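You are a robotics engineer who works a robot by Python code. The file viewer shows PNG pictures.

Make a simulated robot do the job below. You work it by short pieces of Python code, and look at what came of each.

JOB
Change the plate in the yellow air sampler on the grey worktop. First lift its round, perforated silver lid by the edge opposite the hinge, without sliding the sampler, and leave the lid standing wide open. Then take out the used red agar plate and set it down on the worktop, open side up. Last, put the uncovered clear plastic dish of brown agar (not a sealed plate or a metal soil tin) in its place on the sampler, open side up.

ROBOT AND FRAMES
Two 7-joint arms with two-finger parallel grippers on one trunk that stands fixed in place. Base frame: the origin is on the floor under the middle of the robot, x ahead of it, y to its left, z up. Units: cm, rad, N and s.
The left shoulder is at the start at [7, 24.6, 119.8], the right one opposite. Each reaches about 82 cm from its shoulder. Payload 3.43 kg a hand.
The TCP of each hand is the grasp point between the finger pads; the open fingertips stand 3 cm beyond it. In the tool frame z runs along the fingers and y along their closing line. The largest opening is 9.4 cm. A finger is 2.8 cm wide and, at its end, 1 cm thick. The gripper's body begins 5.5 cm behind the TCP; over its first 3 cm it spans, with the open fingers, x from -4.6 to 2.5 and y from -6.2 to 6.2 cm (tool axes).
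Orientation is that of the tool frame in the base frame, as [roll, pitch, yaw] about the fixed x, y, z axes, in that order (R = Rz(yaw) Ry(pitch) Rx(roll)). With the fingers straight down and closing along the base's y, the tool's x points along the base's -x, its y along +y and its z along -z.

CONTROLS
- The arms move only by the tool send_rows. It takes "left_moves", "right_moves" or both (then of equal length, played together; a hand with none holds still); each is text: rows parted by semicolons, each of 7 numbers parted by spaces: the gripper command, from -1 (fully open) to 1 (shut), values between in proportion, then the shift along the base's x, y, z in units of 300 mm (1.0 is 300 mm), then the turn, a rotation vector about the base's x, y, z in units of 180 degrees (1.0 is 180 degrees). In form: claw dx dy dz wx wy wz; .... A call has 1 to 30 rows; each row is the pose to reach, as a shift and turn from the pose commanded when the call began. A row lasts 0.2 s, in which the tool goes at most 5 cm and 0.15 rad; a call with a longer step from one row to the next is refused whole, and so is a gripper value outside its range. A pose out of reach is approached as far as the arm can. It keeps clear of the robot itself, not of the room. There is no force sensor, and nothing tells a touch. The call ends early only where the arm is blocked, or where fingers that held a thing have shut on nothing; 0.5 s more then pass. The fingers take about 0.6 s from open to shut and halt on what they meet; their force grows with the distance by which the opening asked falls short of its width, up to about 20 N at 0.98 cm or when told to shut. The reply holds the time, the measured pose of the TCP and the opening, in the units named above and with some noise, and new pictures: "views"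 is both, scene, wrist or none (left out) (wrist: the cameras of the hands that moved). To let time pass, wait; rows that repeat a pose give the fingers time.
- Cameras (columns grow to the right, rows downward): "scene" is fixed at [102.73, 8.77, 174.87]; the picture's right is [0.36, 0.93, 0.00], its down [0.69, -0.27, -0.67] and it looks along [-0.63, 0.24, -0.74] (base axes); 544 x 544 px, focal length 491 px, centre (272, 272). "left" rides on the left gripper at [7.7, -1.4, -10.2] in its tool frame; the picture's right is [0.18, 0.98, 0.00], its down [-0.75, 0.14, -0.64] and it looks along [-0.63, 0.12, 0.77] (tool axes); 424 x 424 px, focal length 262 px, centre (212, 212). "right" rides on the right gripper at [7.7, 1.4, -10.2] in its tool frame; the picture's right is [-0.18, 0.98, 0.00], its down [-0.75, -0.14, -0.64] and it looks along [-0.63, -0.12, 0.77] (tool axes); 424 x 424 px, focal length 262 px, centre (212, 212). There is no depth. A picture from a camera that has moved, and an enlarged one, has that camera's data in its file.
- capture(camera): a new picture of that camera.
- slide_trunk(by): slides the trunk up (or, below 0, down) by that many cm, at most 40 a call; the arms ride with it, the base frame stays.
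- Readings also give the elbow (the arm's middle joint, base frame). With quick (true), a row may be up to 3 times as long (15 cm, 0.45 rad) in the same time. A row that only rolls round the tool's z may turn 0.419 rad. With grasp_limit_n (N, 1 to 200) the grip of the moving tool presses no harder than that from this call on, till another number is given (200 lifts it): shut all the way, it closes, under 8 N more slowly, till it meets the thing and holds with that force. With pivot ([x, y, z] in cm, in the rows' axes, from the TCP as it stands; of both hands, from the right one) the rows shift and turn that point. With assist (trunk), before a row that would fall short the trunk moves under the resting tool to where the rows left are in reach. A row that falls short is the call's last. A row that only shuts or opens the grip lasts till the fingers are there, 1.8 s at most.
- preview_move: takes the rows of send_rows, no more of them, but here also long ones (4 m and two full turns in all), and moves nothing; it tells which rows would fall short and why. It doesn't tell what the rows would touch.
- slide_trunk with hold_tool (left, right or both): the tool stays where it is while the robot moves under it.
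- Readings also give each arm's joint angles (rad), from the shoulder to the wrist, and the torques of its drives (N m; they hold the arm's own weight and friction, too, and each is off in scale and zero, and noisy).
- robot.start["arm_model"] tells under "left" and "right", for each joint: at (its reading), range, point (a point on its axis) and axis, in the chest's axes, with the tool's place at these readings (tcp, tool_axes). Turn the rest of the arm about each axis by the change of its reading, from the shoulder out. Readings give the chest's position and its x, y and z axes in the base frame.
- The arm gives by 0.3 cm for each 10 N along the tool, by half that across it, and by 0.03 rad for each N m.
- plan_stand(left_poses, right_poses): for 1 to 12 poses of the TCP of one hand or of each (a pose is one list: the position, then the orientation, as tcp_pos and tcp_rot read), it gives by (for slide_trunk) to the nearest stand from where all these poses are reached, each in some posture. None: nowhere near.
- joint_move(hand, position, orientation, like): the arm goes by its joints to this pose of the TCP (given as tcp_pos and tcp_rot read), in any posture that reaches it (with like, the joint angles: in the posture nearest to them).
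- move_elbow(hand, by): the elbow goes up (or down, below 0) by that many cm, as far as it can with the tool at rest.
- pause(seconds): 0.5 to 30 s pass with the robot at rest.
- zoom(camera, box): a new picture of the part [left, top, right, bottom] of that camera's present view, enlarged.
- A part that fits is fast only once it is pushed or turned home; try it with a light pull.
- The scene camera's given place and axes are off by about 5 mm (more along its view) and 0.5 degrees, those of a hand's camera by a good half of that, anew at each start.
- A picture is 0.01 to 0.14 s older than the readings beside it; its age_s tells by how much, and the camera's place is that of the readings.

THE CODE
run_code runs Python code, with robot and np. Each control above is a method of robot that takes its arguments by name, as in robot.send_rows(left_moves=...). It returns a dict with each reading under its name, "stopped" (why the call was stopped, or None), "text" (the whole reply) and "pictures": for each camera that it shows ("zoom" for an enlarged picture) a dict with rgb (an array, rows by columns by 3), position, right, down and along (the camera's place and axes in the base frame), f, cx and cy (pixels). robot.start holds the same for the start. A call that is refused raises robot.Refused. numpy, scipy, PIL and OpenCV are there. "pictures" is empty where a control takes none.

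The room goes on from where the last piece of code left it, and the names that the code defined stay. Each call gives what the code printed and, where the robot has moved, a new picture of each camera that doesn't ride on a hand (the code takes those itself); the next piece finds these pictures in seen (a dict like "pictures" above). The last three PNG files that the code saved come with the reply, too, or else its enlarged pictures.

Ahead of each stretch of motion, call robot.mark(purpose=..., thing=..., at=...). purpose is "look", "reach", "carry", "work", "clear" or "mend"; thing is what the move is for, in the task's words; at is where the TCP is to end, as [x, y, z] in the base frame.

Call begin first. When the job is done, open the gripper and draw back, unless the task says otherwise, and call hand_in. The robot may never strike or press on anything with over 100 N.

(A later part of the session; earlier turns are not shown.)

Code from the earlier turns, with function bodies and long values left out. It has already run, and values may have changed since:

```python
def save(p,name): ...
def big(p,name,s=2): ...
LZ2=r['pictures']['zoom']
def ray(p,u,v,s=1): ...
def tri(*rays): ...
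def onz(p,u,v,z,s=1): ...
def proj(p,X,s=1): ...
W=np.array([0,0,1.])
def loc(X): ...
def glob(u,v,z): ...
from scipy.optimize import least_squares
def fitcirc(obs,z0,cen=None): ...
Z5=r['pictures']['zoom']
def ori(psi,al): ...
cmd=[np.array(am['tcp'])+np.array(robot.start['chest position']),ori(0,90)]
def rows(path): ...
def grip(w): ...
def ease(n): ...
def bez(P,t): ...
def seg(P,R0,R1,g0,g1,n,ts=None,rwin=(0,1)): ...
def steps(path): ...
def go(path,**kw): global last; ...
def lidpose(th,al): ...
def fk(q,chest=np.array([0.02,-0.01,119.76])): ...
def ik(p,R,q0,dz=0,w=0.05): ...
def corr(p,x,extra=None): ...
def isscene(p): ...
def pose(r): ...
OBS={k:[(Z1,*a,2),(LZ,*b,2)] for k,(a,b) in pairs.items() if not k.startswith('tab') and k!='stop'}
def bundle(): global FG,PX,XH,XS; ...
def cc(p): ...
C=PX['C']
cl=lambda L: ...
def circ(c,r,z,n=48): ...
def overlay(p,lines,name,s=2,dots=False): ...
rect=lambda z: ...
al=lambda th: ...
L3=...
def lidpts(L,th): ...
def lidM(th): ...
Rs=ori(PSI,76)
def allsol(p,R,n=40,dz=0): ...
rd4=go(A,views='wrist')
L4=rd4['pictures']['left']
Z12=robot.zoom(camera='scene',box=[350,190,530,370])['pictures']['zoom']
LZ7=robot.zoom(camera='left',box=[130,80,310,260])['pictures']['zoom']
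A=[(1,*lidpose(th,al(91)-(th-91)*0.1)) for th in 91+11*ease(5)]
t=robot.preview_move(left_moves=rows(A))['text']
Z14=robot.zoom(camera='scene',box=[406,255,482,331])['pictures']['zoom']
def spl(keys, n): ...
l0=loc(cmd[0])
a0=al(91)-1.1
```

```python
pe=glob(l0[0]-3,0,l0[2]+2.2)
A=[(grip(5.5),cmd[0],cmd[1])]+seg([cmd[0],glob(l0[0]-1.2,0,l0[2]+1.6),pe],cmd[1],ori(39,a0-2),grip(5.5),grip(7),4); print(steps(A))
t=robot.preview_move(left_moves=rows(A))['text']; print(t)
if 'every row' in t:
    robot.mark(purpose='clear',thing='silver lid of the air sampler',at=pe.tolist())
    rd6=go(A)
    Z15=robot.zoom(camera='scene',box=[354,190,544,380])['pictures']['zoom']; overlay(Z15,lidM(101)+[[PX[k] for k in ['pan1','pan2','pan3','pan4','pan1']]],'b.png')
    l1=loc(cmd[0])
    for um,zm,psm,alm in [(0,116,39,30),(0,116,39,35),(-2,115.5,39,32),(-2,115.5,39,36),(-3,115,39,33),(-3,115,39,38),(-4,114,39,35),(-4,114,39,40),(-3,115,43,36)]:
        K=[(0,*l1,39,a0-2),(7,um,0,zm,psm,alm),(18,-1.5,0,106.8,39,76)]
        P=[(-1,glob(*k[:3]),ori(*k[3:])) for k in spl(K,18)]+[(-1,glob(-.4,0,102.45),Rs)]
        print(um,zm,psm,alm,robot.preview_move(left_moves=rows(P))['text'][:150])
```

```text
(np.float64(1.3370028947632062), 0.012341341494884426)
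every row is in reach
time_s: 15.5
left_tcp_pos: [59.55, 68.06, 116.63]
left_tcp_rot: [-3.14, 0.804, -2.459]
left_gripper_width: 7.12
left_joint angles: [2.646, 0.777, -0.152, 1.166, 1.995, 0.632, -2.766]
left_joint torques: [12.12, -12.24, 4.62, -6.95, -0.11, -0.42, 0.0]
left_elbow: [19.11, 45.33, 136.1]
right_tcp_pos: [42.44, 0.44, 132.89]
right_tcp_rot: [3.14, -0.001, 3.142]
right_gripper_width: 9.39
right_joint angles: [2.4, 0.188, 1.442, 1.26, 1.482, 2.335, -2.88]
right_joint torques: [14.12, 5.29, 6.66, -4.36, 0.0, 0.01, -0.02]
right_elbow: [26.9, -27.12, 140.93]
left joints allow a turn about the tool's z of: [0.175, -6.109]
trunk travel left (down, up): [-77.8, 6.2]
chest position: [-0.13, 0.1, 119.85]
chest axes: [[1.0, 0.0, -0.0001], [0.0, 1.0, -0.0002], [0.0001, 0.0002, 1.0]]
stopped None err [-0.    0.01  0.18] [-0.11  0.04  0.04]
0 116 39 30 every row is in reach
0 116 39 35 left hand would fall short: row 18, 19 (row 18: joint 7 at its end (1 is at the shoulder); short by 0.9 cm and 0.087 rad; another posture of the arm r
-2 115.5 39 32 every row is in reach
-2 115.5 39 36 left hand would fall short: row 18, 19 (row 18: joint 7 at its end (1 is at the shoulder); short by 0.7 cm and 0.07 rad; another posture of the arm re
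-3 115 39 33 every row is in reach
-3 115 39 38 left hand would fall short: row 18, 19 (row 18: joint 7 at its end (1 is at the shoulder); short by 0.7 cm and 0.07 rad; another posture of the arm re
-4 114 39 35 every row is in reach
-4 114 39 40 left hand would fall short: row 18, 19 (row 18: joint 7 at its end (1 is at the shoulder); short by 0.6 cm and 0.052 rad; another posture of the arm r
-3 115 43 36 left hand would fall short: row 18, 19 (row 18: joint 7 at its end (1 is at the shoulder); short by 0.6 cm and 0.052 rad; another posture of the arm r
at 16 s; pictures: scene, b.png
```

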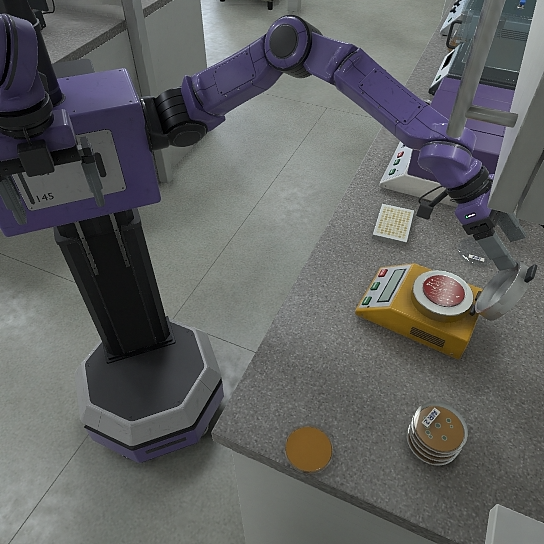

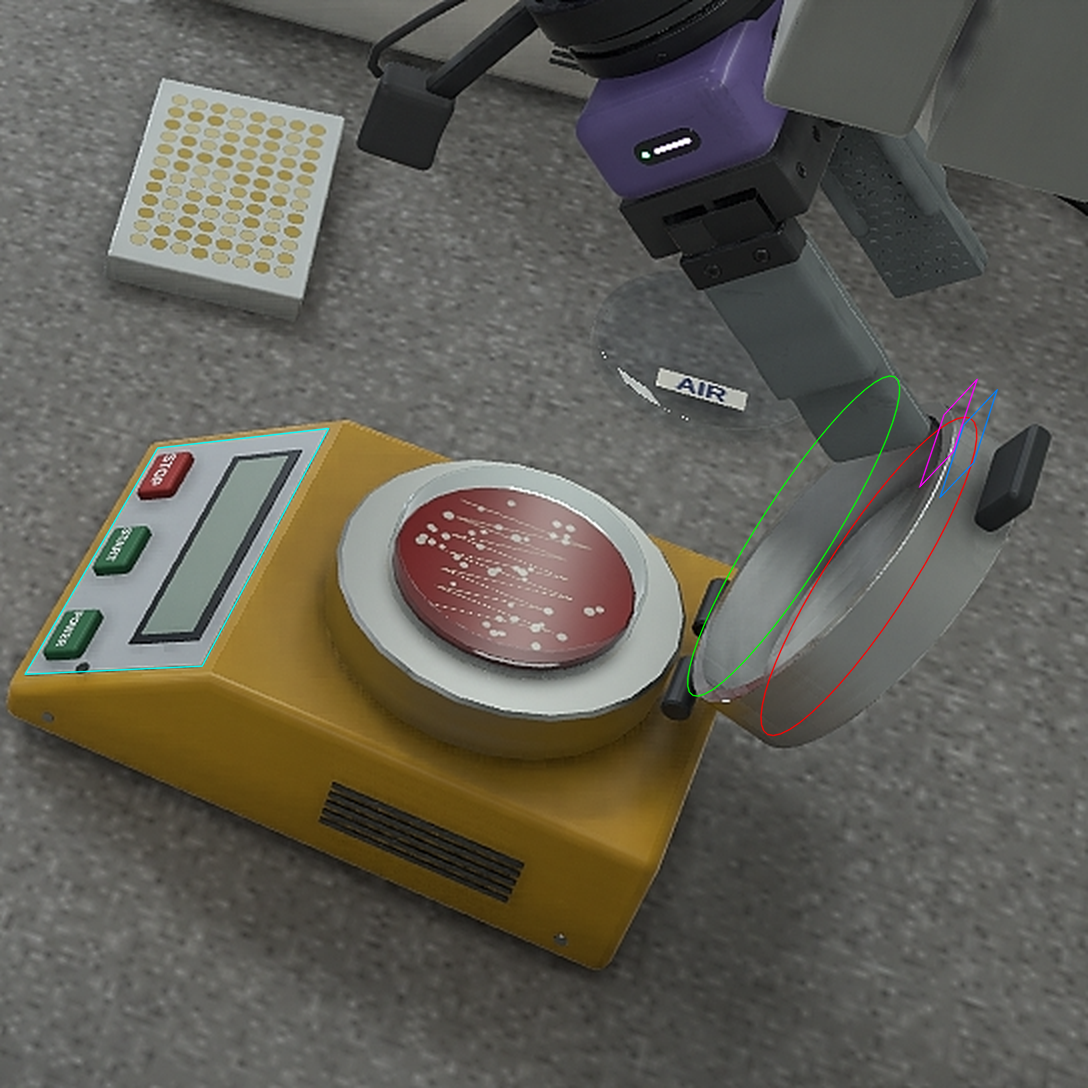

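```python
K=[(0,*l1,39,a0-2),(6,-3,0,115,39,31),(17,-1.3,0,106.0,39,76)]
P=[(max(-1,grip(7)-0.15*(i+1)),glob(*k[:3]),ori(*k[3:])) for i,k in enumerate(spl(K,17))]
print(steps(P))
from scipy.interpolate import CubicHermiteSpline
Kk=np.array(K,float); dK=np.array([[-.6,0,0,0,-.5],[0,0,-.6,0,0],[0.05,0,-.2,0,0]])
f=CubicHermiteSpline(Kk[:,0],Kk[:,1:],dK)
P=[(max(-1,grip(7)-0.15*i),glob(*f(i)[:3]),ori(*f(i)[3:])) for i in range(1,18)]
print(steps(P))
t=robot.preview_move(left_moves=rows(P+[(-1,glob(-.4,0,102.45),Rs)]))['text']; print(t)
if 'every row' in t:
    robot.mark(purpose='reach',thing='used red agar plate',at=glob(-.4,0,102.45).tolist())
    rd7=go(P,views='wrist'); L7=rd7['pictures']['left']
    MP=[circ(C,4.27,99.0),circ(C,4.27,100.4),circ(C,5.95,98.96)]
    LZ9=robot.zoom(camera='left',box=[92,50,352,310])['pictures']['zoom']; overlay(LZ9,MP,'a.png',dots=True)
    Z16=robot.zoom(camera='scene',box=[390,220,500,330])['pictures']['zoom']; big(Z16,'b.png')
```

```text
(np.float64(2.1182913098253104), 0.13544529086105392)
(np.float64(2.092792589491655), 0.10680470892181665)
every row is in reach
time_s: 19.8
left_tcp_pos: [53.94, 63.5, 105.91]
left_tcp_rot: [3.139, 0.242, -2.46]
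left_gripper_width: 9.4
left_joint angles: [2.136, 0.26, -0.908, 1.093, 1.072, -1.192, -0.021]
left_joint torques: [15.58, -6.72, -4.02, -5.66, 0.21, 0.32, 0.01]
left_elbow: [31.22, 34.39, 132.91]
right_tcp_pos: [42.44, 0.43, 132.89]
right_tcp_rot: [3.14, -0.001, 3.142]
right_gripper_width: 9.39
right_joint angles: [2.402, 0.188, 1.44, 1.257, 1.482, 2.337, -2.882]
right_joint torques: [14.09, 4.38, 6.46, -4.67, -0.01, 0.06, -0.06]
right_elbow: [26.74, -27.17, 141.03]
left joints allow a turn about the tool's z of: [3.84, -2.967]
trunk travel left (down, up): [-77.8, 6.2]
chest position: [-0.07, 0.07, 119.69]
chest axes: [[1.0, 0.0, -0.0002], [0.0, 1.0, -0.0002], [0.0002, 0.0002, 1.0]]
stopped None err [ 0.07  0.05 -0.09] [0.03 0.2  0.09]
at 20 s; pictures: scene, a.png, b.png
```

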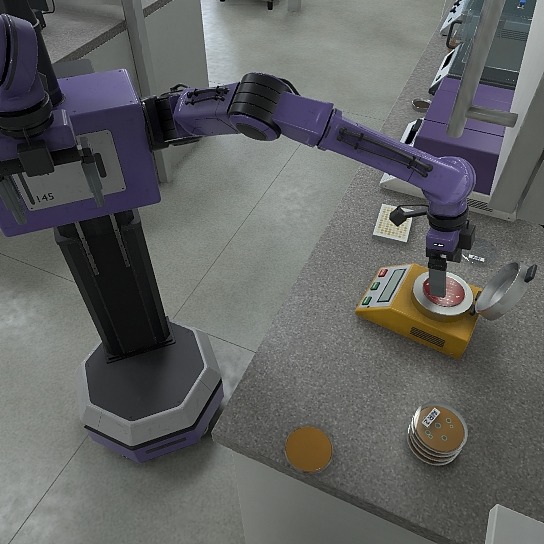

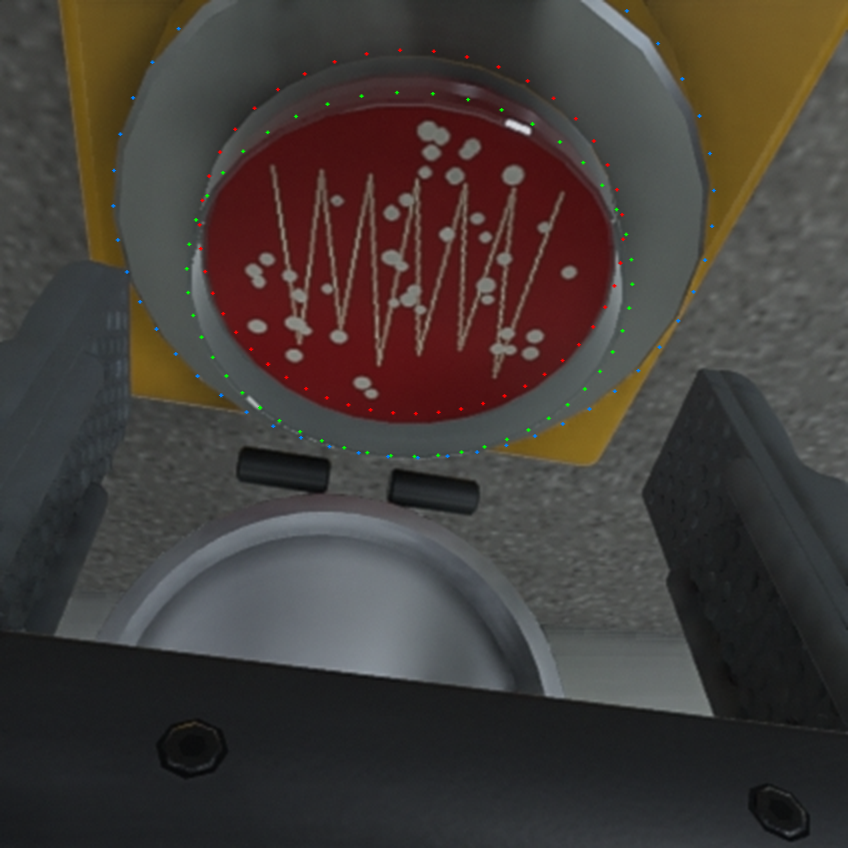

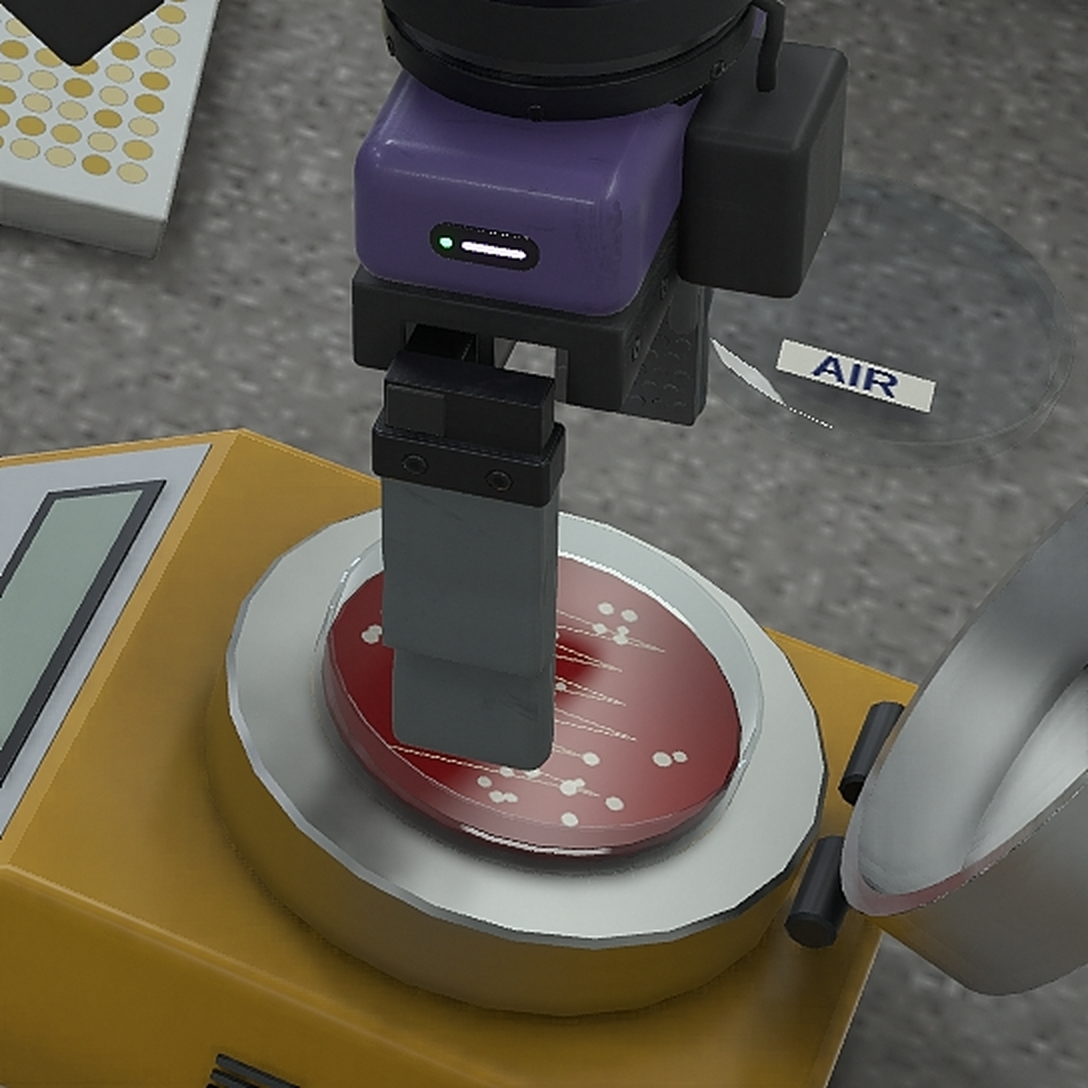

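```python
pg=glob(-0.5,-0.07,102.47)
A=seg([cmd[0],pg],cmd[1],Rs,-1,-1,6); print(steps(A))
robot.mark(purpose='reach',thing='used red agar plate',at=pg.tolist())
rd8=go(A)
LZ10=robot.zoom(camera='left',box=[92,50,352,310])['pictures']['zoom']; overlay(LZ10,MP,'a.png',dots=True)
if rd8['stopped'] is None and abs(rd8['left_tcp_pos'][2]-pg[2])<0.3:
    rd9=go([(1,cmd[0],cmd[1])],grasp_limit_n=7)
    LZ11=robot.zoom(camera='left',box=[92,50,352,310])['pictures']['zoom']; overlay(LZ11,MP,'b.png',dots=True)
Z17=robot.zoom(camera='scene',box=[390,220,500,330])['pictures']['zoom']; big(Z17,'c.png')
```

```text
(np.float64(0.9050483412503506), 4.337643410781244e-17)
time_s: 21.4
left_tcp_pos: [54.65, 63.96, 102.45]
left_tcp_rot: [3.138, 0.245, -2.462]
left_gripper_width: 9.4
left_joint angles: [2.059, 0.3, -0.867, 1.042, 1.072, -1.14, -0.033]
left_joint torques: [15.35, -5.52, -4.1, -5.46, 0.17, 0.34, 0.01]
left_elbow: [31.51, 35.11, 130.91]
right_tcp_pos: [42.45, 0.44, 132.88]
right_tcp_rot: [3.14, -0.001, 3.142]
right_gripper_width: 9.39
right_joint angles: [2.402, 0.188, 1.44, 1.257, 1.482, 2.337, -2.882]
right_joint torques: [14.17, 4.89, 6.43, -4.47, -0.03, 0.02, -0.01]
right_elbow: [26.74, -27.17, 141.03]
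left joints allow a turn about the tool's z of: [3.665, -2.967]
trunk travel left (down, up): [-77.8, 6.2]
chest position: [-0.06, 0.08, 119.69]
chest axes: [[1.0, 0.0, -0.0003], [0.0, 1.0, -0.0003], [0.0003, 0.0003, 1.0]]
stopped None err [ 0.11  0.06 -0.02] [ 0.18  0.1  -0.01]
time_s: 22.6
left_tcp_pos: [54.65, 63.92, 102.42]
left_tcp_rot: [3.138, 0.245, -2.462]
left_gripper_width: 8.53
left_joint angles: [2.059, 0.3, -0.866, 1.042, 1.07, -1.138, -0.033]
left_joint torques: [15.07, -5.15, -4.05, -6.03, 0.13, 0.19, 0.06]
left_elbow: [31.62, 35.32, 130.6]
right_tcp_pos: [42.43, 0.43, 132.89]
right_tcp_rot: [3.14, -0.001, 3.142]
right_gripper_width: 9.39
right_joint angles: [2.402, 0.187, 1.44, 1.257, 1.482, 2.337, -2.882]
right_joint torques: [14.15, 5.06, 6.4, -4.49, -0.02, 0.0, 0.0]
right_elbow: [26.74, -27.17, 141.03]
left joints allow a turn about the tool's z of: [3.665, -2.967]
trunk travel left (down, up): [-77.8, 6.2]
chest position: [-0.07, 0.07, 119.69]
chest axes: [[1.0, 0.0, -0.0001], [0.0, 1.0, -0.0001], [0.0001, 0.0001, 1.0]]
stopped None err [ 0.11  0.02 -0.05] [ 0.18  0.1  -0.01]
at 23 s; pictures: scene, a.png, b.png, c.png
```

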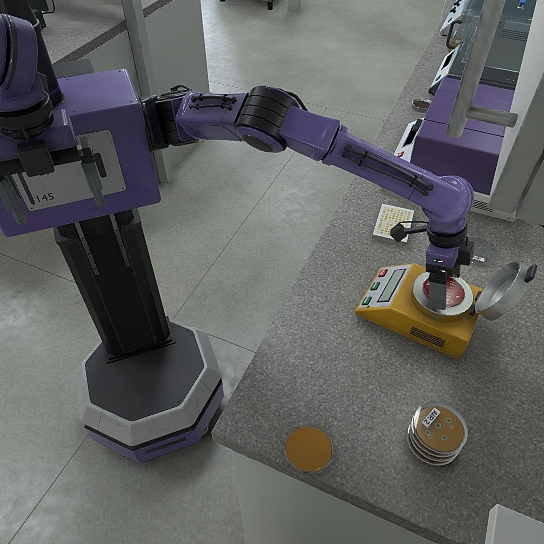

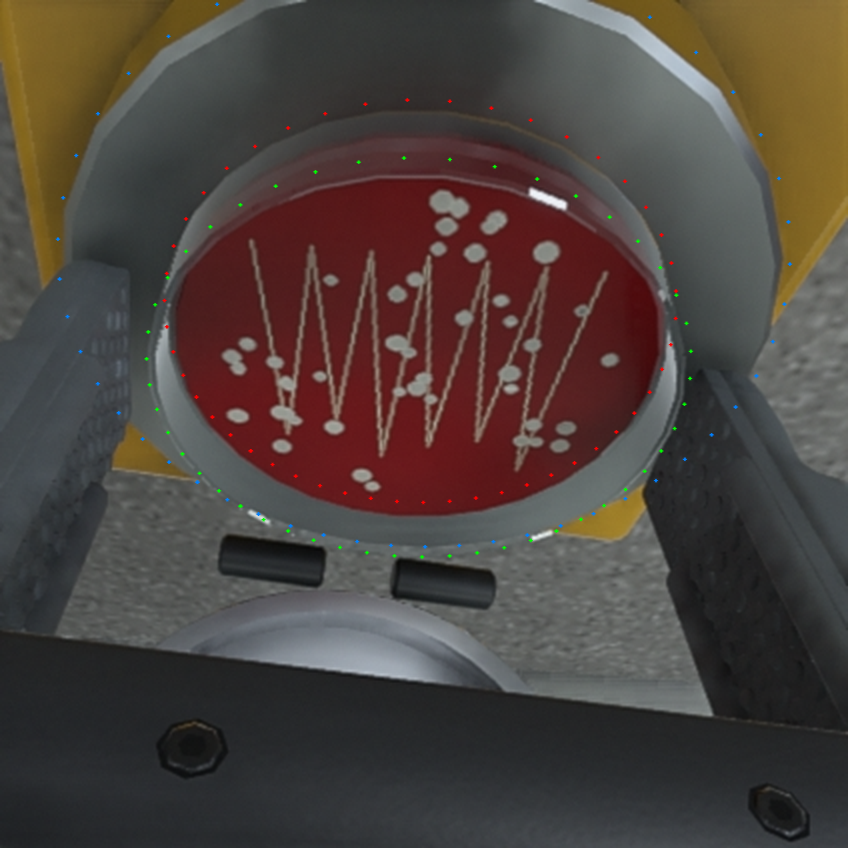

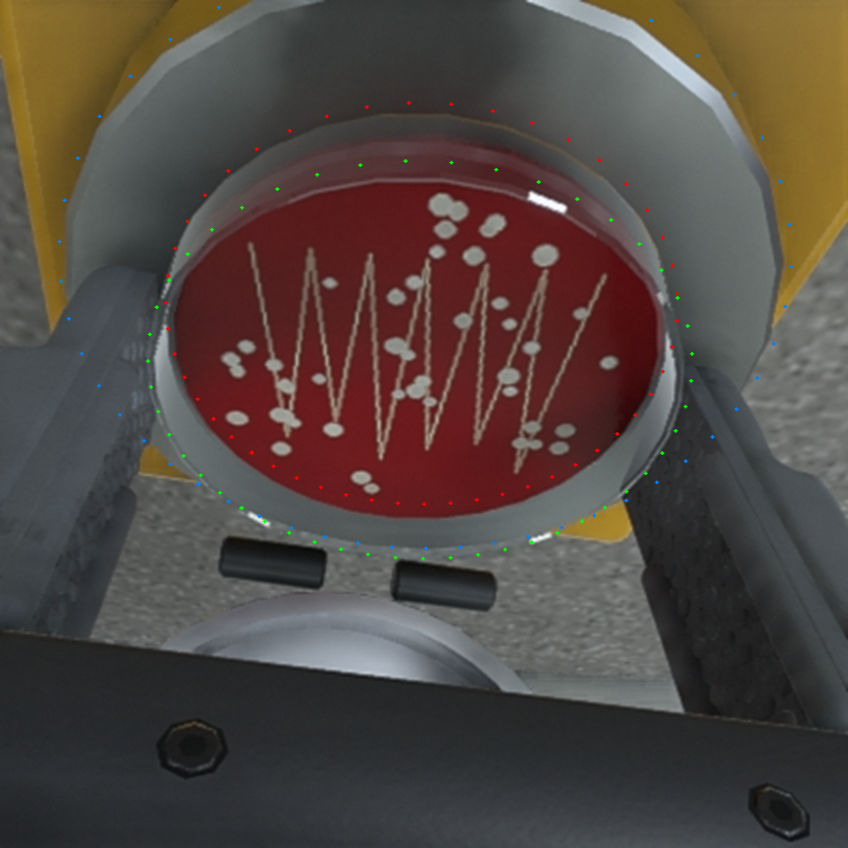

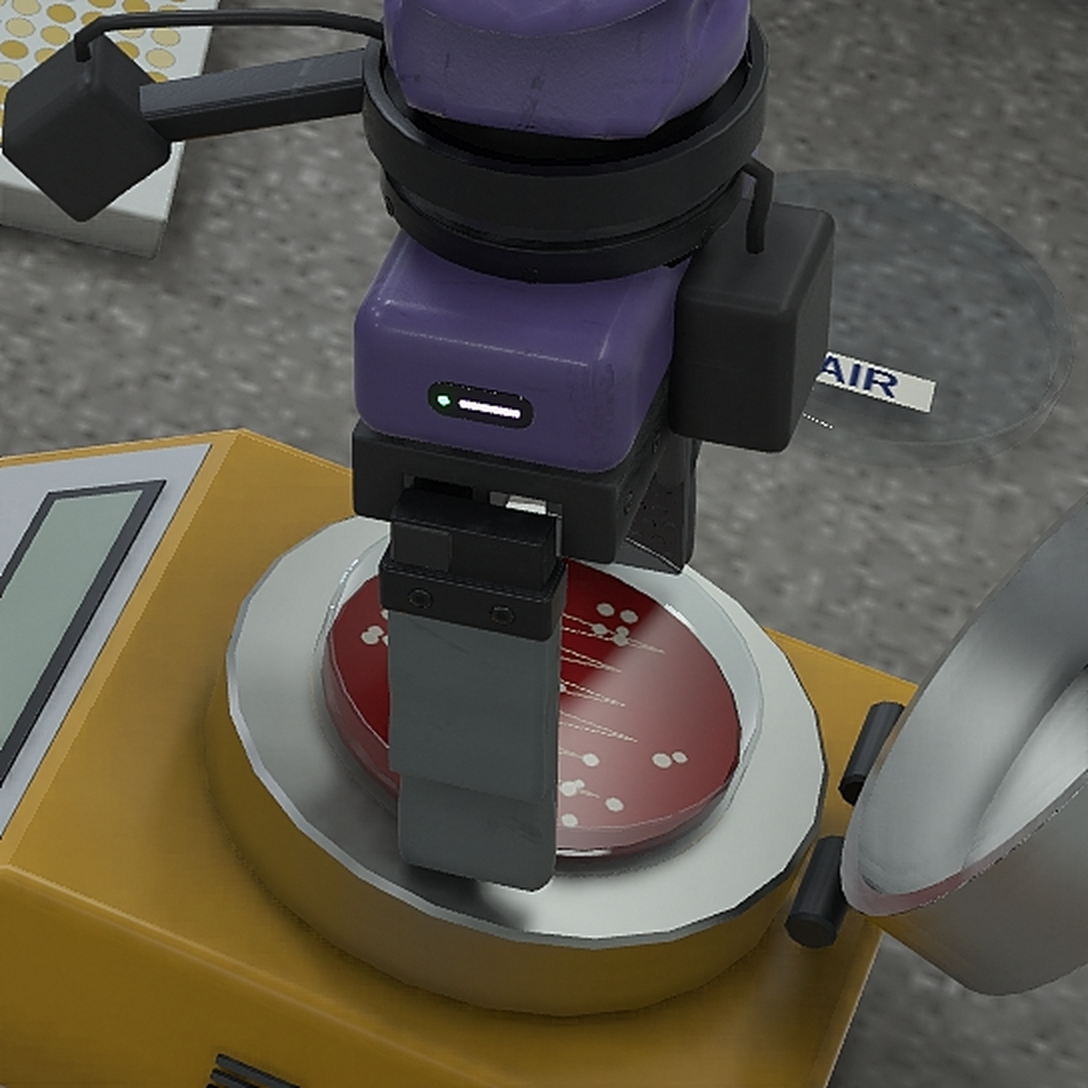

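```python
ZT=89.0
Rp=ori(14,76); pp=np.array([56.5,35.0,94.4])
A=seg([cmd[0],cmd[0]+6*W,np.array([55,58,108.]),np.array([56.5,35,105.]),pp],cmd[1],Rp,1,1,18); print(steps(A))
print(np.array([loc(p) for g,p,R in A]))
t=robot.preview_move(left_moves=rows(A))['text']; print(t)
if 'every row' in t:
    robot.mark(purpose='carry',thing='used red agar plate',at=[56.5,35.0,92.4])
    rd10=go(A,views='wrist'); L10=rd10['pictures']['left']; big(L10,'a.png')
    LZ12=robot.zoom(camera='left',box=[92,50,352,310])['pictures']['zoom']; big(LZ12,'b.png')
    Z18=robot.zoom(camera='scene',box=[260,300,450,490])['pictures']['zoom']; big(Z18,'c.png')
```

```text
(np.float64(4.123443686940064), 0.03788415550470031)
[[ -0.5   -0.07 102.65]
 [ -0.52  -0.1  103.16]
 [ -0.6   -0.21 103.91]
 [ -0.81  -0.52 104.77]
 [ -1.26  -1.17 105.6 ]
 [ -2.05  -2.3  106.25]
 [ -3.27  -4.04 106.62]
 [ -4.92  -6.4  106.61]
 [ -6.96  -9.3  106.17]
 [ -9.22 -12.51 105.3 ]
 [-11.48 -15.72 104.03]
 [-13.5  -18.59 102.43]
 [-15.11 -20.87 100.62]
 [-16.21 -22.42  98.77]
 [-16.83 -23.29  97.04]
 [-17.09 -23.66  95.64]
 [-17.15 -23.76  94.72]
 [-17.16 -23.76  94.4 ]]
every row is in reach
time_s: 26.5
left_tcp_pos: [56.46, 34.99, 94.34]
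left_tcp_rot: [3.14, 0.239, -2.896]
left_gripper_width: 8.53
left_joint angles: [2.244, -0.173, -0.407, 1.662, 0.969, -0.625, -0.361]
left_joint torques: [15.45, -0.78, -3.21, -4.42, 0.16, 0.34, -0.02]
left_elbow: [31.08, 20.46, 135.61]
right_tcp_pos: [42.45, 0.42, 132.89]
right_tcp_rot: [3.14, -0.001, 3.142]
right_gripper_width: 9.39
right_joint angles: [2.4, 0.188, 1.44, 1.258, 1.482, 2.337, -2.88]
right_joint torques: [13.86, 4.81, 6.42, -4.41, 0.01, 0.0, 0.0]
right_elbow: [27.02, -27.35, 140.94]
left joints allow a turn about the tool's z of: [4.189, -2.618]
trunk travel left (down, up): [-77.8, 6.2]
chest position: [-0.06, 0.06, 119.71]
chest axes: [[1.0, 0.0, -0.0003], [0.0, 1.0, -0.0001], [0.0003, 0.0001, 1.0]]
stopped None err [-0.04 -0.01 -0.06] [0.01 0.32 0.09]
at 26 s; pictures: scene, a.png, b.png, c.png
```

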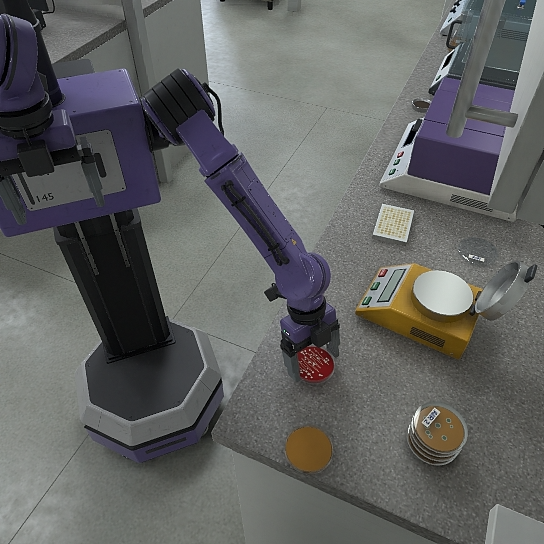

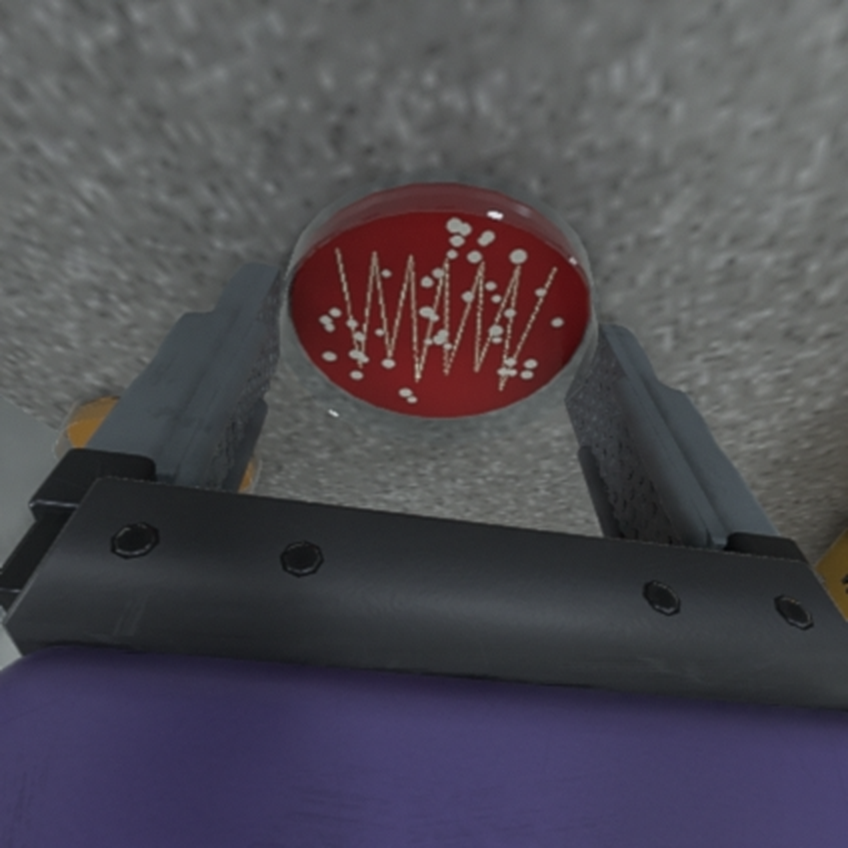

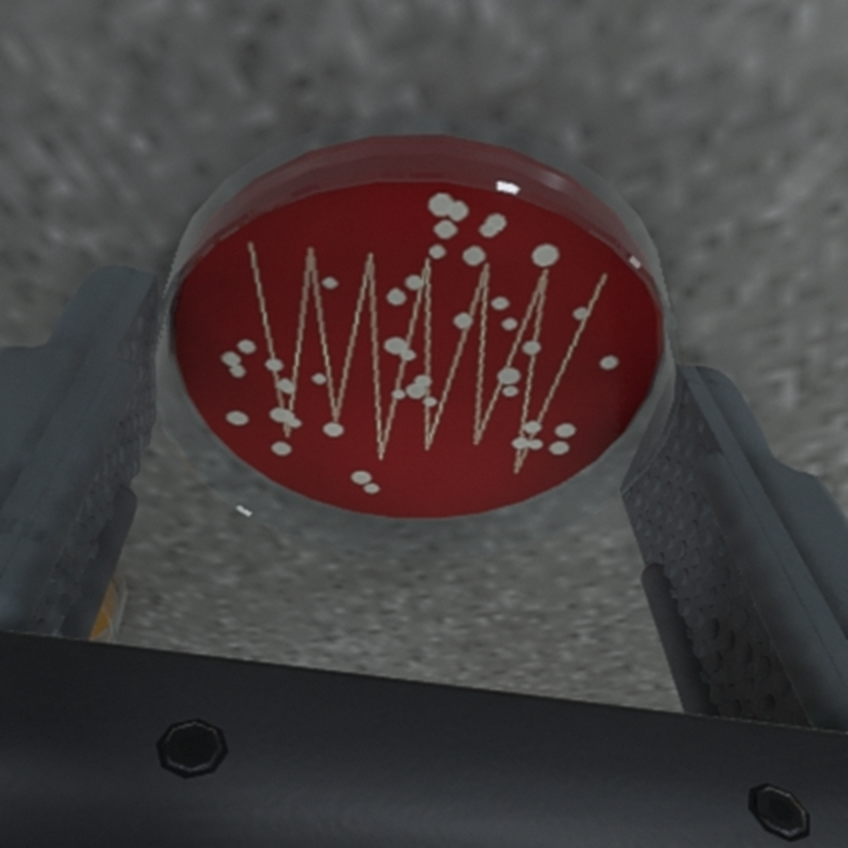

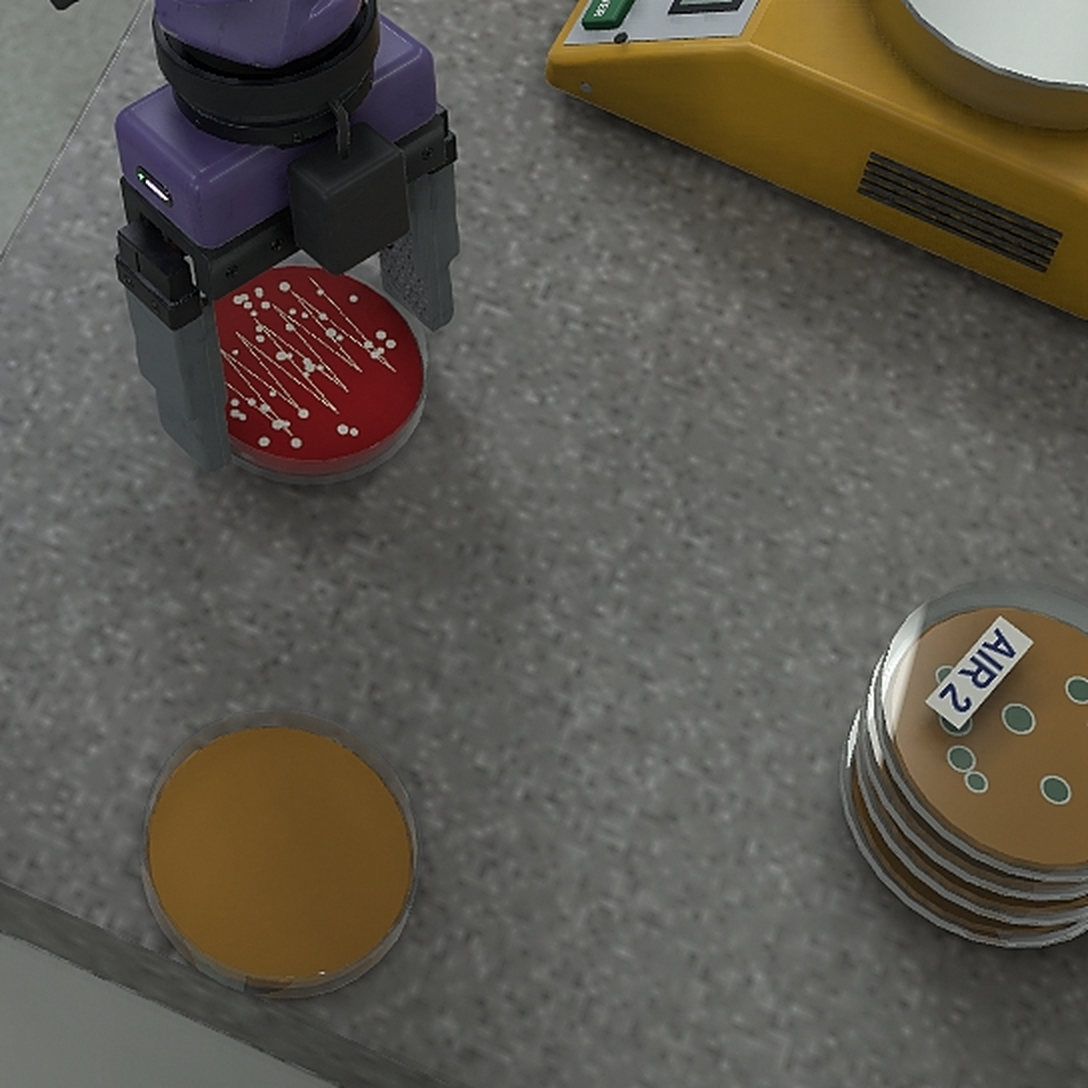

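```python
from scipy.ndimage import map_coordinates,gaussian_filter
OBS['c1']=[(Z18,285,287,2),(LZ12,545,255,2)];OBS['c2']=[(Z18,353.5,298.5,2),(LZ12,609,362.5,2)];OBS['c3']=[(Z18,343,429.5,2),(LZ12,361,477.5,2)];OBS['c4']=[(Z18,264,441.5,2),(LZ12,237,418,2)]
OBS['d1']=[(Z14,377,357,2),(LZ11,545,255,2),(LZ9,513.5,175,2)];OBS['d2']=[(Z14,534,328,2),(LZ11,609,362.5,2),(LZ9,569,272,2)];OBS['d3']=[(Z14,730,598,2),(LZ11,361,477.5,2),(LZ9,362,383,2),(L3,446,76,2)];OBS['d4']=[(Z14,596,685,2),(LZ11,237,418,2),(LZ9,257,326,2),(L3,381,35.5,2)]
bundle(); print(PX['C'],loc(PX['C']),[PX[k] for k in ['c1','c2','c3','c4','d1','d2','d3','d4']])
def patch(p,x0,x1,y0,y1,z,st=0.05):
    X,Y=np.meshgrid(np.arange(x0,x1,st),np.arange(y0,y1,st)); P=np.stack([X,Y,np.full_like(X,z)],-1)
    uv=proj(cc(p),P); g=p['rgb'].astype(float).mean(2)
    a=map_coordinates(g,[uv[...,1]-.5,uv[...,0]-.5],order=1,cval=np.nan)
    a=np.nan_to_num(a,nan=np.nanmean(a))
    return gaussian_filter(a,1.5)-gaussian_filter(a,8)
def sweep(p1,p2,box):
    zs=np.arange(87.5,90.5,0.05); c=[np.corrcoef(patch(p1,*box,z).ravel(),patch(p2,*box,z).ravel())[0,1] for z in zs]
    return round(zs[np.argmax(c)],2),round(max(c),2)
for box in [(56,61,42.5,46),(59,63,24,28),(66,70,36,41),(50,55,43,47)]:
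    print(box,sweep(L10,Z18,box))
print(sweep(LZ2,Z18,(58,68,38,46)),sweep(LZ2,L10,(52,58,42,46)))
```

```text
scene [ 0.33 -0.31  0.24] [ 0.15 -0.22 -0.4 ] hand [-0.33  0.09  0.42] [0.14 0.13 0.03] finger [1.37 0.09 2.98] rms 0.4402014222938205 1.3410493691897976
[ 54.9   64.3  101.65] [  0.03   0.02 101.65] [array([53.87, 35.81, 91.48]), array([55.15, 37.87, 91.49]), array([59.76, 35.38, 91.47]), array([59.24, 32.72, 91.48]), array([51.89, 63.54, 99.67]), array([52.2 , 65.95, 99.66]), array([57.4 , 65.66, 99.64]), array([58.06, 63.04, 99.63])]
(56, 61, 42.5, 46) (np.float64(88.9), np.float64(0.33))
(59, 63, 24, 28) (np.float64(88.9), np.float64(0.97))
(66, 70, 36, 41) (np.float64(88.9), np.float64(0.96))
(50, 55, 43, 47) (np.float64(88.9), np.float64(0.56))
(np.float64(88.9), np.float64(0.88)) (np.float64(88.85), np.float64(0.56))
at 26 s; pictures: none, as the robot has not moved
```

```python
ZT=88.9
pd_=np.array([56.5,35.0,92.42])
A=seg([cmd[0],pd_],cmd[1],Rp,1,1,5)
robot.mark(purpose='carry',thing='used red agar plate',at=pd_.tolist())
rd11=go(A)
LZ13=robot.zoom(camera='left',box=[92,50,352,310])['pictures']['zoom']; big(LZ13,'a.png')
robot.mark(purpose='clear',thing='used red agar plate',at=(pd_+4*W).tolist())
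rd12=go([(-1,cmd[0],cmd[1])])
LZ14=robot.zoom(camera='left',box=[92,50,352,310])['pictures']['zoom']; big(LZ14,'b.png')
ag=[(535,198),(440,205),(350,243),(270,305),(212,390),(187,490),(192,595),(225,690),(290,780),(380,845),(470,877),(570,880),(760,826),(840,750),(890,640),(896,540),(868,420),(815,335),(740,265),(640,216)]
P=np.array([onz(cc(Z5),u,v,ZT+0.62,2)[:2] for u,v in ag]); q=least_squares(lambda q:np.linalg.norm(P-q[:2],axis=1)-q[2],[*P.mean(0),4]); print(q.x,np.abs(q.fun).max()); D=q.x[:2]
overlay(Z5,[circ(D,4.27,ZT),circ(D,4.27,ZT+1.4),circ(D,q.x[2],ZT+.62)],'c.png',dots=True)
```

```text
time_s: 27.9
left_tcp_pos: [56.55, 35.04, 92.43]
left_tcp_rot: [3.142, 0.239, -2.895]
left_gripper_width: 8.53
left_joint angles: [2.201, -0.154, -0.391, 1.642, 0.969, -0.581, -0.384]
left_joint torques: [15.16, -0.52, -3.61, -4.95, 0.14, 0.25, 0.06]
left_elbow: [31.81, 21.25, 134.79]
right_tcp_pos: [42.44, 0.42, 132.89]
right_tcp_rot: [3.14, -0.001, 3.142]
right_gripper_width: 9.39
right_joint angles: [2.4, 0.188, 1.44, 1.258, 1.482, 2.337, -2.882]
right_joint torques: [14.22, 5.2, 6.52, -4.55, 0.01, -0.02, 0.0]
right_elbow: [26.99, -26.77, 140.97]
left joints allow a turn about the tool's z of: [4.189, -3.316]
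trunk travel left (down, up): [-77.8, 6.2]
chest position: [-0.07, 0.06, 119.71]
chest axes: [[1.0, 0.0, -0.0002], [0.0, 1.0, -0.0001], [0.0002, 0.0001, 1.0]]
stopped None err [0.05 0.04 0.01] [-0.1   0.29  0.12]
time_s: 28.4
left_tcp_pos: [56.33, 35.0, 92.44]
left_tcp_rot: [3.142, 0.239, -2.895]
left_gripper_width: 9.38
left_joint angles: [2.203, -0.154, -0.389, 1.648, 0.969, -0.578, -0.387]
left_joint torques: [15.69, -1.65, -3.39, -4.67, 0.12, 0.21, 0.05]
left_elbow: [31.95, 21.25, 134.42]
right_tcp_pos: [42.43, 0.42, 132.89]
right_tcp_rot: [3.14, -0.001, 3.142]
right_gripper_width: 9.39
right_joint angles: [2.4, 0.188, 1.44, 1.258, 1.482, 2.337, -2.882]
right_joint torques: [14.09, 4.95, 6.29, -4.34, 0.0, -0.01, -0.03]
right_elbow: [26.99, -26.77, 140.97]
left joints allow a turn about the tool's z of: [4.189, -3.316]
trunk travel left (down, up): [-77.8, 6.2]
chest position: [-0.08, 0.06, 119.71]
chest axes: [[1.0, 0.0, -0.0001], [0.0, 1.0, 0.0], [0.0001, 0.0, 1.0]]
stopped None err [-0.17  0.    0.02] [-0.1   0.29  0.12]
[71.51 28.05  4.04] 0.11080446182579129
at 28 s; pictures: scene, a.png, b.png, c.png
```

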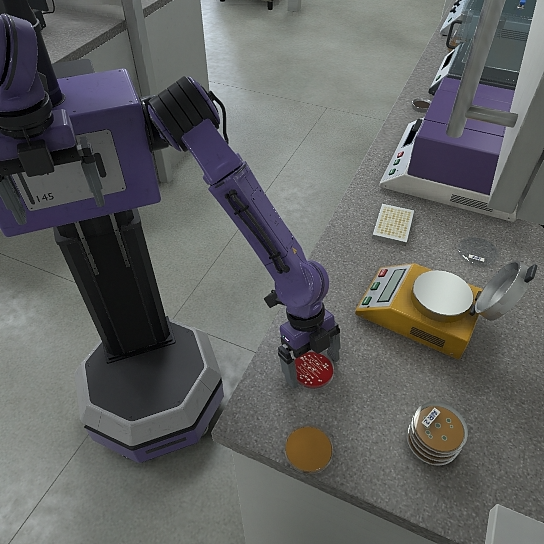

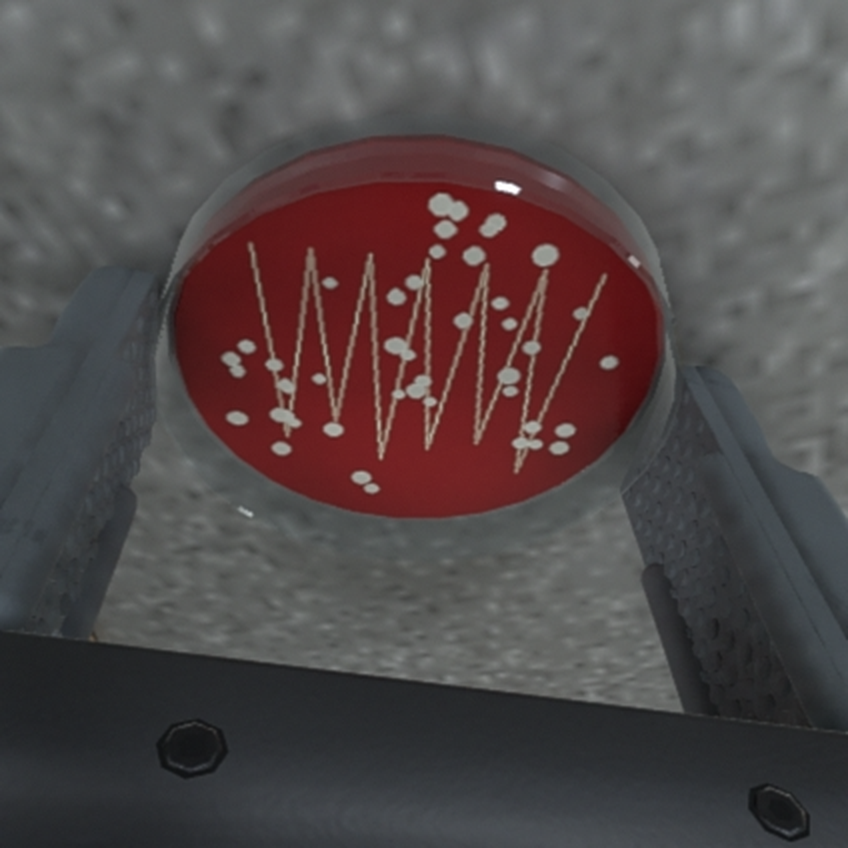

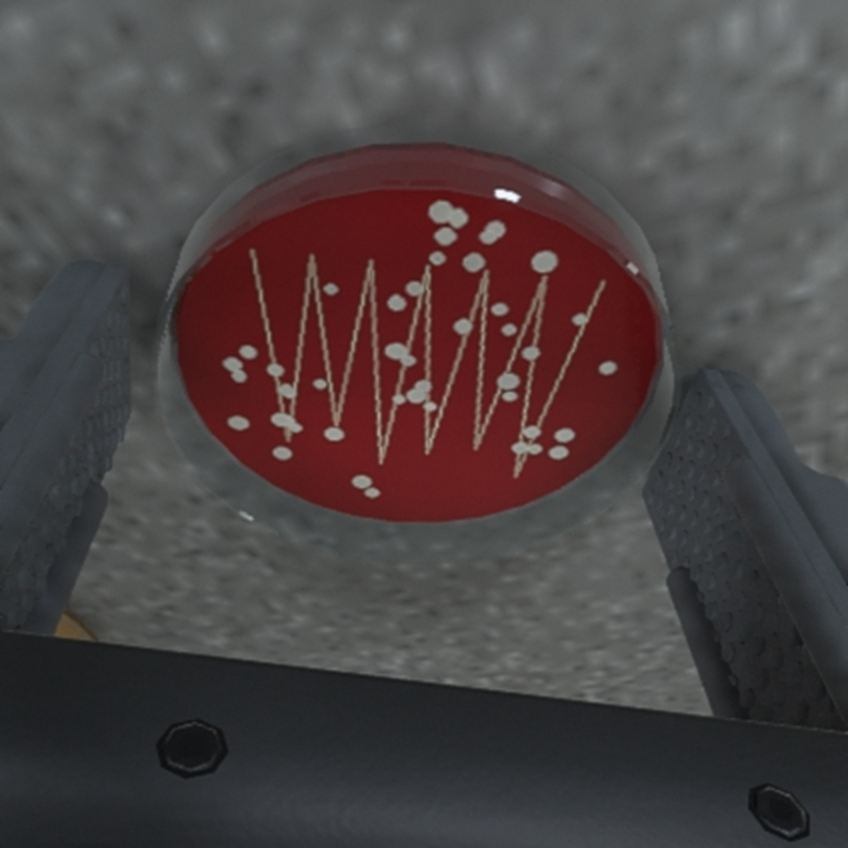

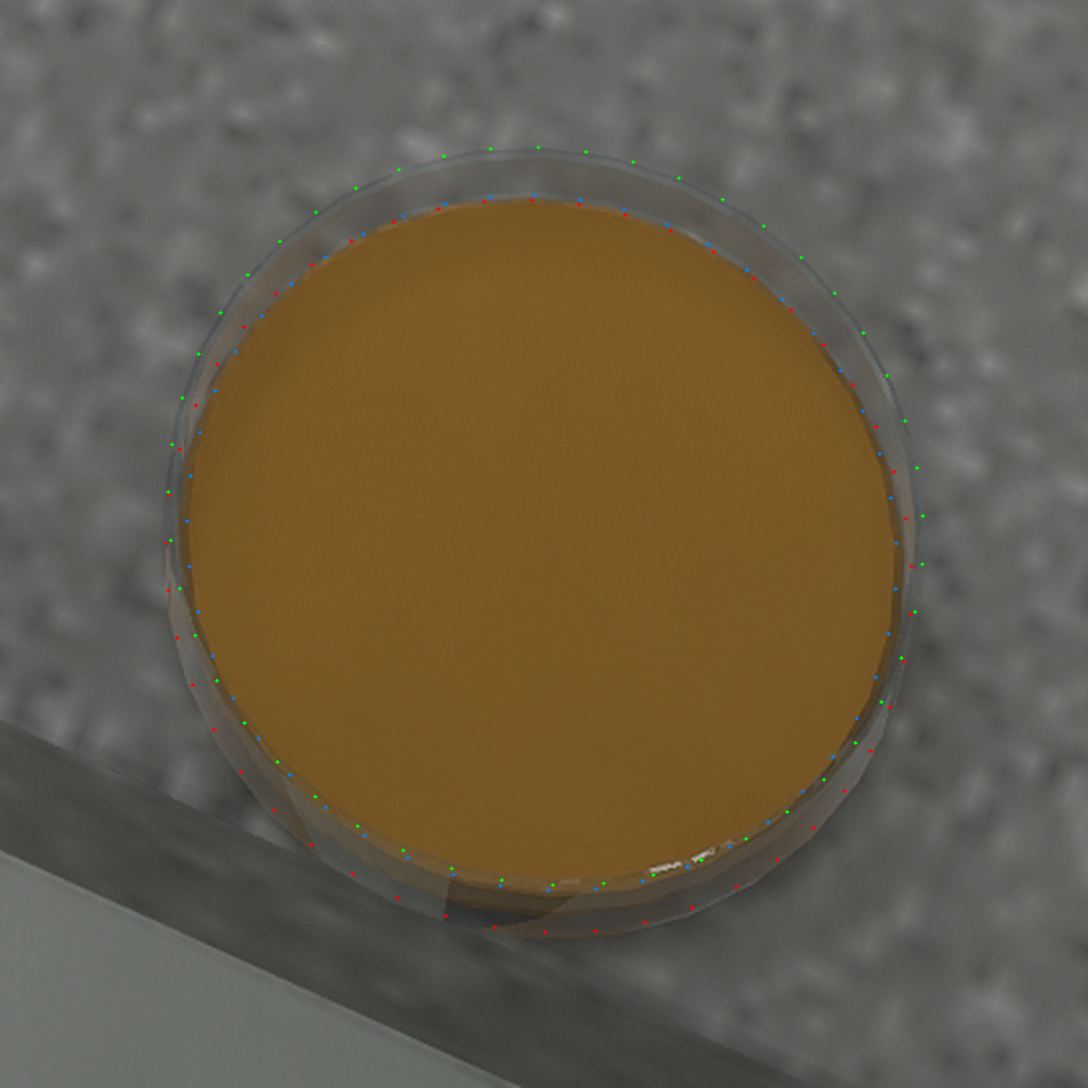

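```python
D=np.array([71.53,28.03]); PB=10; Rb=ori(PB,76); ub=np.array([np.cos(np.radians(PB)),np.sin(np.radians(PB)),0])
pb=np.array([*D,ZT+3.47])-0.45*ub; preb=pb-3.3*Rb[:,2]
A=seg([cmd[0],cmd[0]+4*W,cmd[0]+7*W,preb+3*W,preb],cmd[1],Rb,-1,-1,13,rwin=(0.2,1)); print(steps(A)); print(np.array([p for g,p,R in A]))
t=robot.preview_move(left_moves=rows(A+[(-1,pb,Rb)]))['text']; print(t)
if 'every row' in t:
    robot.mark(purpose='reach',thing='uncovered clear dish of brown agar',at=pb.tolist())
    rd13=go(A)
    MB=[circ(D,4.27,ZT),circ(D,4.27,ZT+1.4),circ(D,4.02,ZT+.63)]
    LZ15=robot.zoom(camera='left',box=[92,50,352,310])['pictures']['zoom']; overlay(LZ15,MB,'a.png',dots=True)
    Z19=robot.zoom(camera='scene',box=[240,340,390,490])['pictures']['zoom']; big(Z19,'b.png')
```

```text
(np.float64(3.168409795703115), 0.01051880969939511)
[[56.5  35.   92.65]
 [56.51 34.99 93.31]
 [56.6  34.95 94.32]
 [56.97 34.76 95.49]
 [57.91 34.27 96.62]
 [59.65 33.36 97.5 ]
 [62.13 32.07 97.95]
 [64.94 30.61 97.92]
 [67.46 29.29 97.5 ]
 [69.2  28.39 96.86]
 [70.05 27.94 96.22]
 [70.28 27.82 95.74]
 [70.3  27.81 95.57]]
every row is in reach
time_s: 31.6
left_tcp_pos: [70.42, 27.87, 95.52]
left_tcp_rot: [3.141, 0.242, -2.964]
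left_gripper_width: 9.38
left_joint angles: [1.885, -0.168, -0.452, 0.86, 0.836, -1.033, 0.199]
left_joint torques: [19.8, -0.73, -2.57, -5.85, 0.11, 0.33, -0.06]
left_elbow: [35.1, 21.05, 126.08]
right_tcp_pos: [42.45, 0.43, 132.89]
right_tcp_rot: [3.14, -0.001, 3.142]
right_gripper_width: 9.39
right_joint angles: [2.4, 0.188, 1.442, 1.26, 1.482, 2.335, -2.878]
right_joint torques: [14.02, 4.6, 6.62, -4.71, 0.0, 0.01, -0.03]
right_elbow: [27.02, -27.45, 140.86]
left joints allow a turn about the tool's z of: [3.665, -2.793]
trunk travel left (down, up): [-77.8, 6.2]
chest position: [0.08, 0.03, 119.86]
chest axes: [[1.0, 0.0, -0.0002], [0.0, 1.0, -0.0002], [0.0002, 0.0002, 1.0]]
stopped None err [ 0.12  0.06 -0.05] [0.01 0.14 0.18]
at 32 s; pictures: scene, a.png, b.png
```

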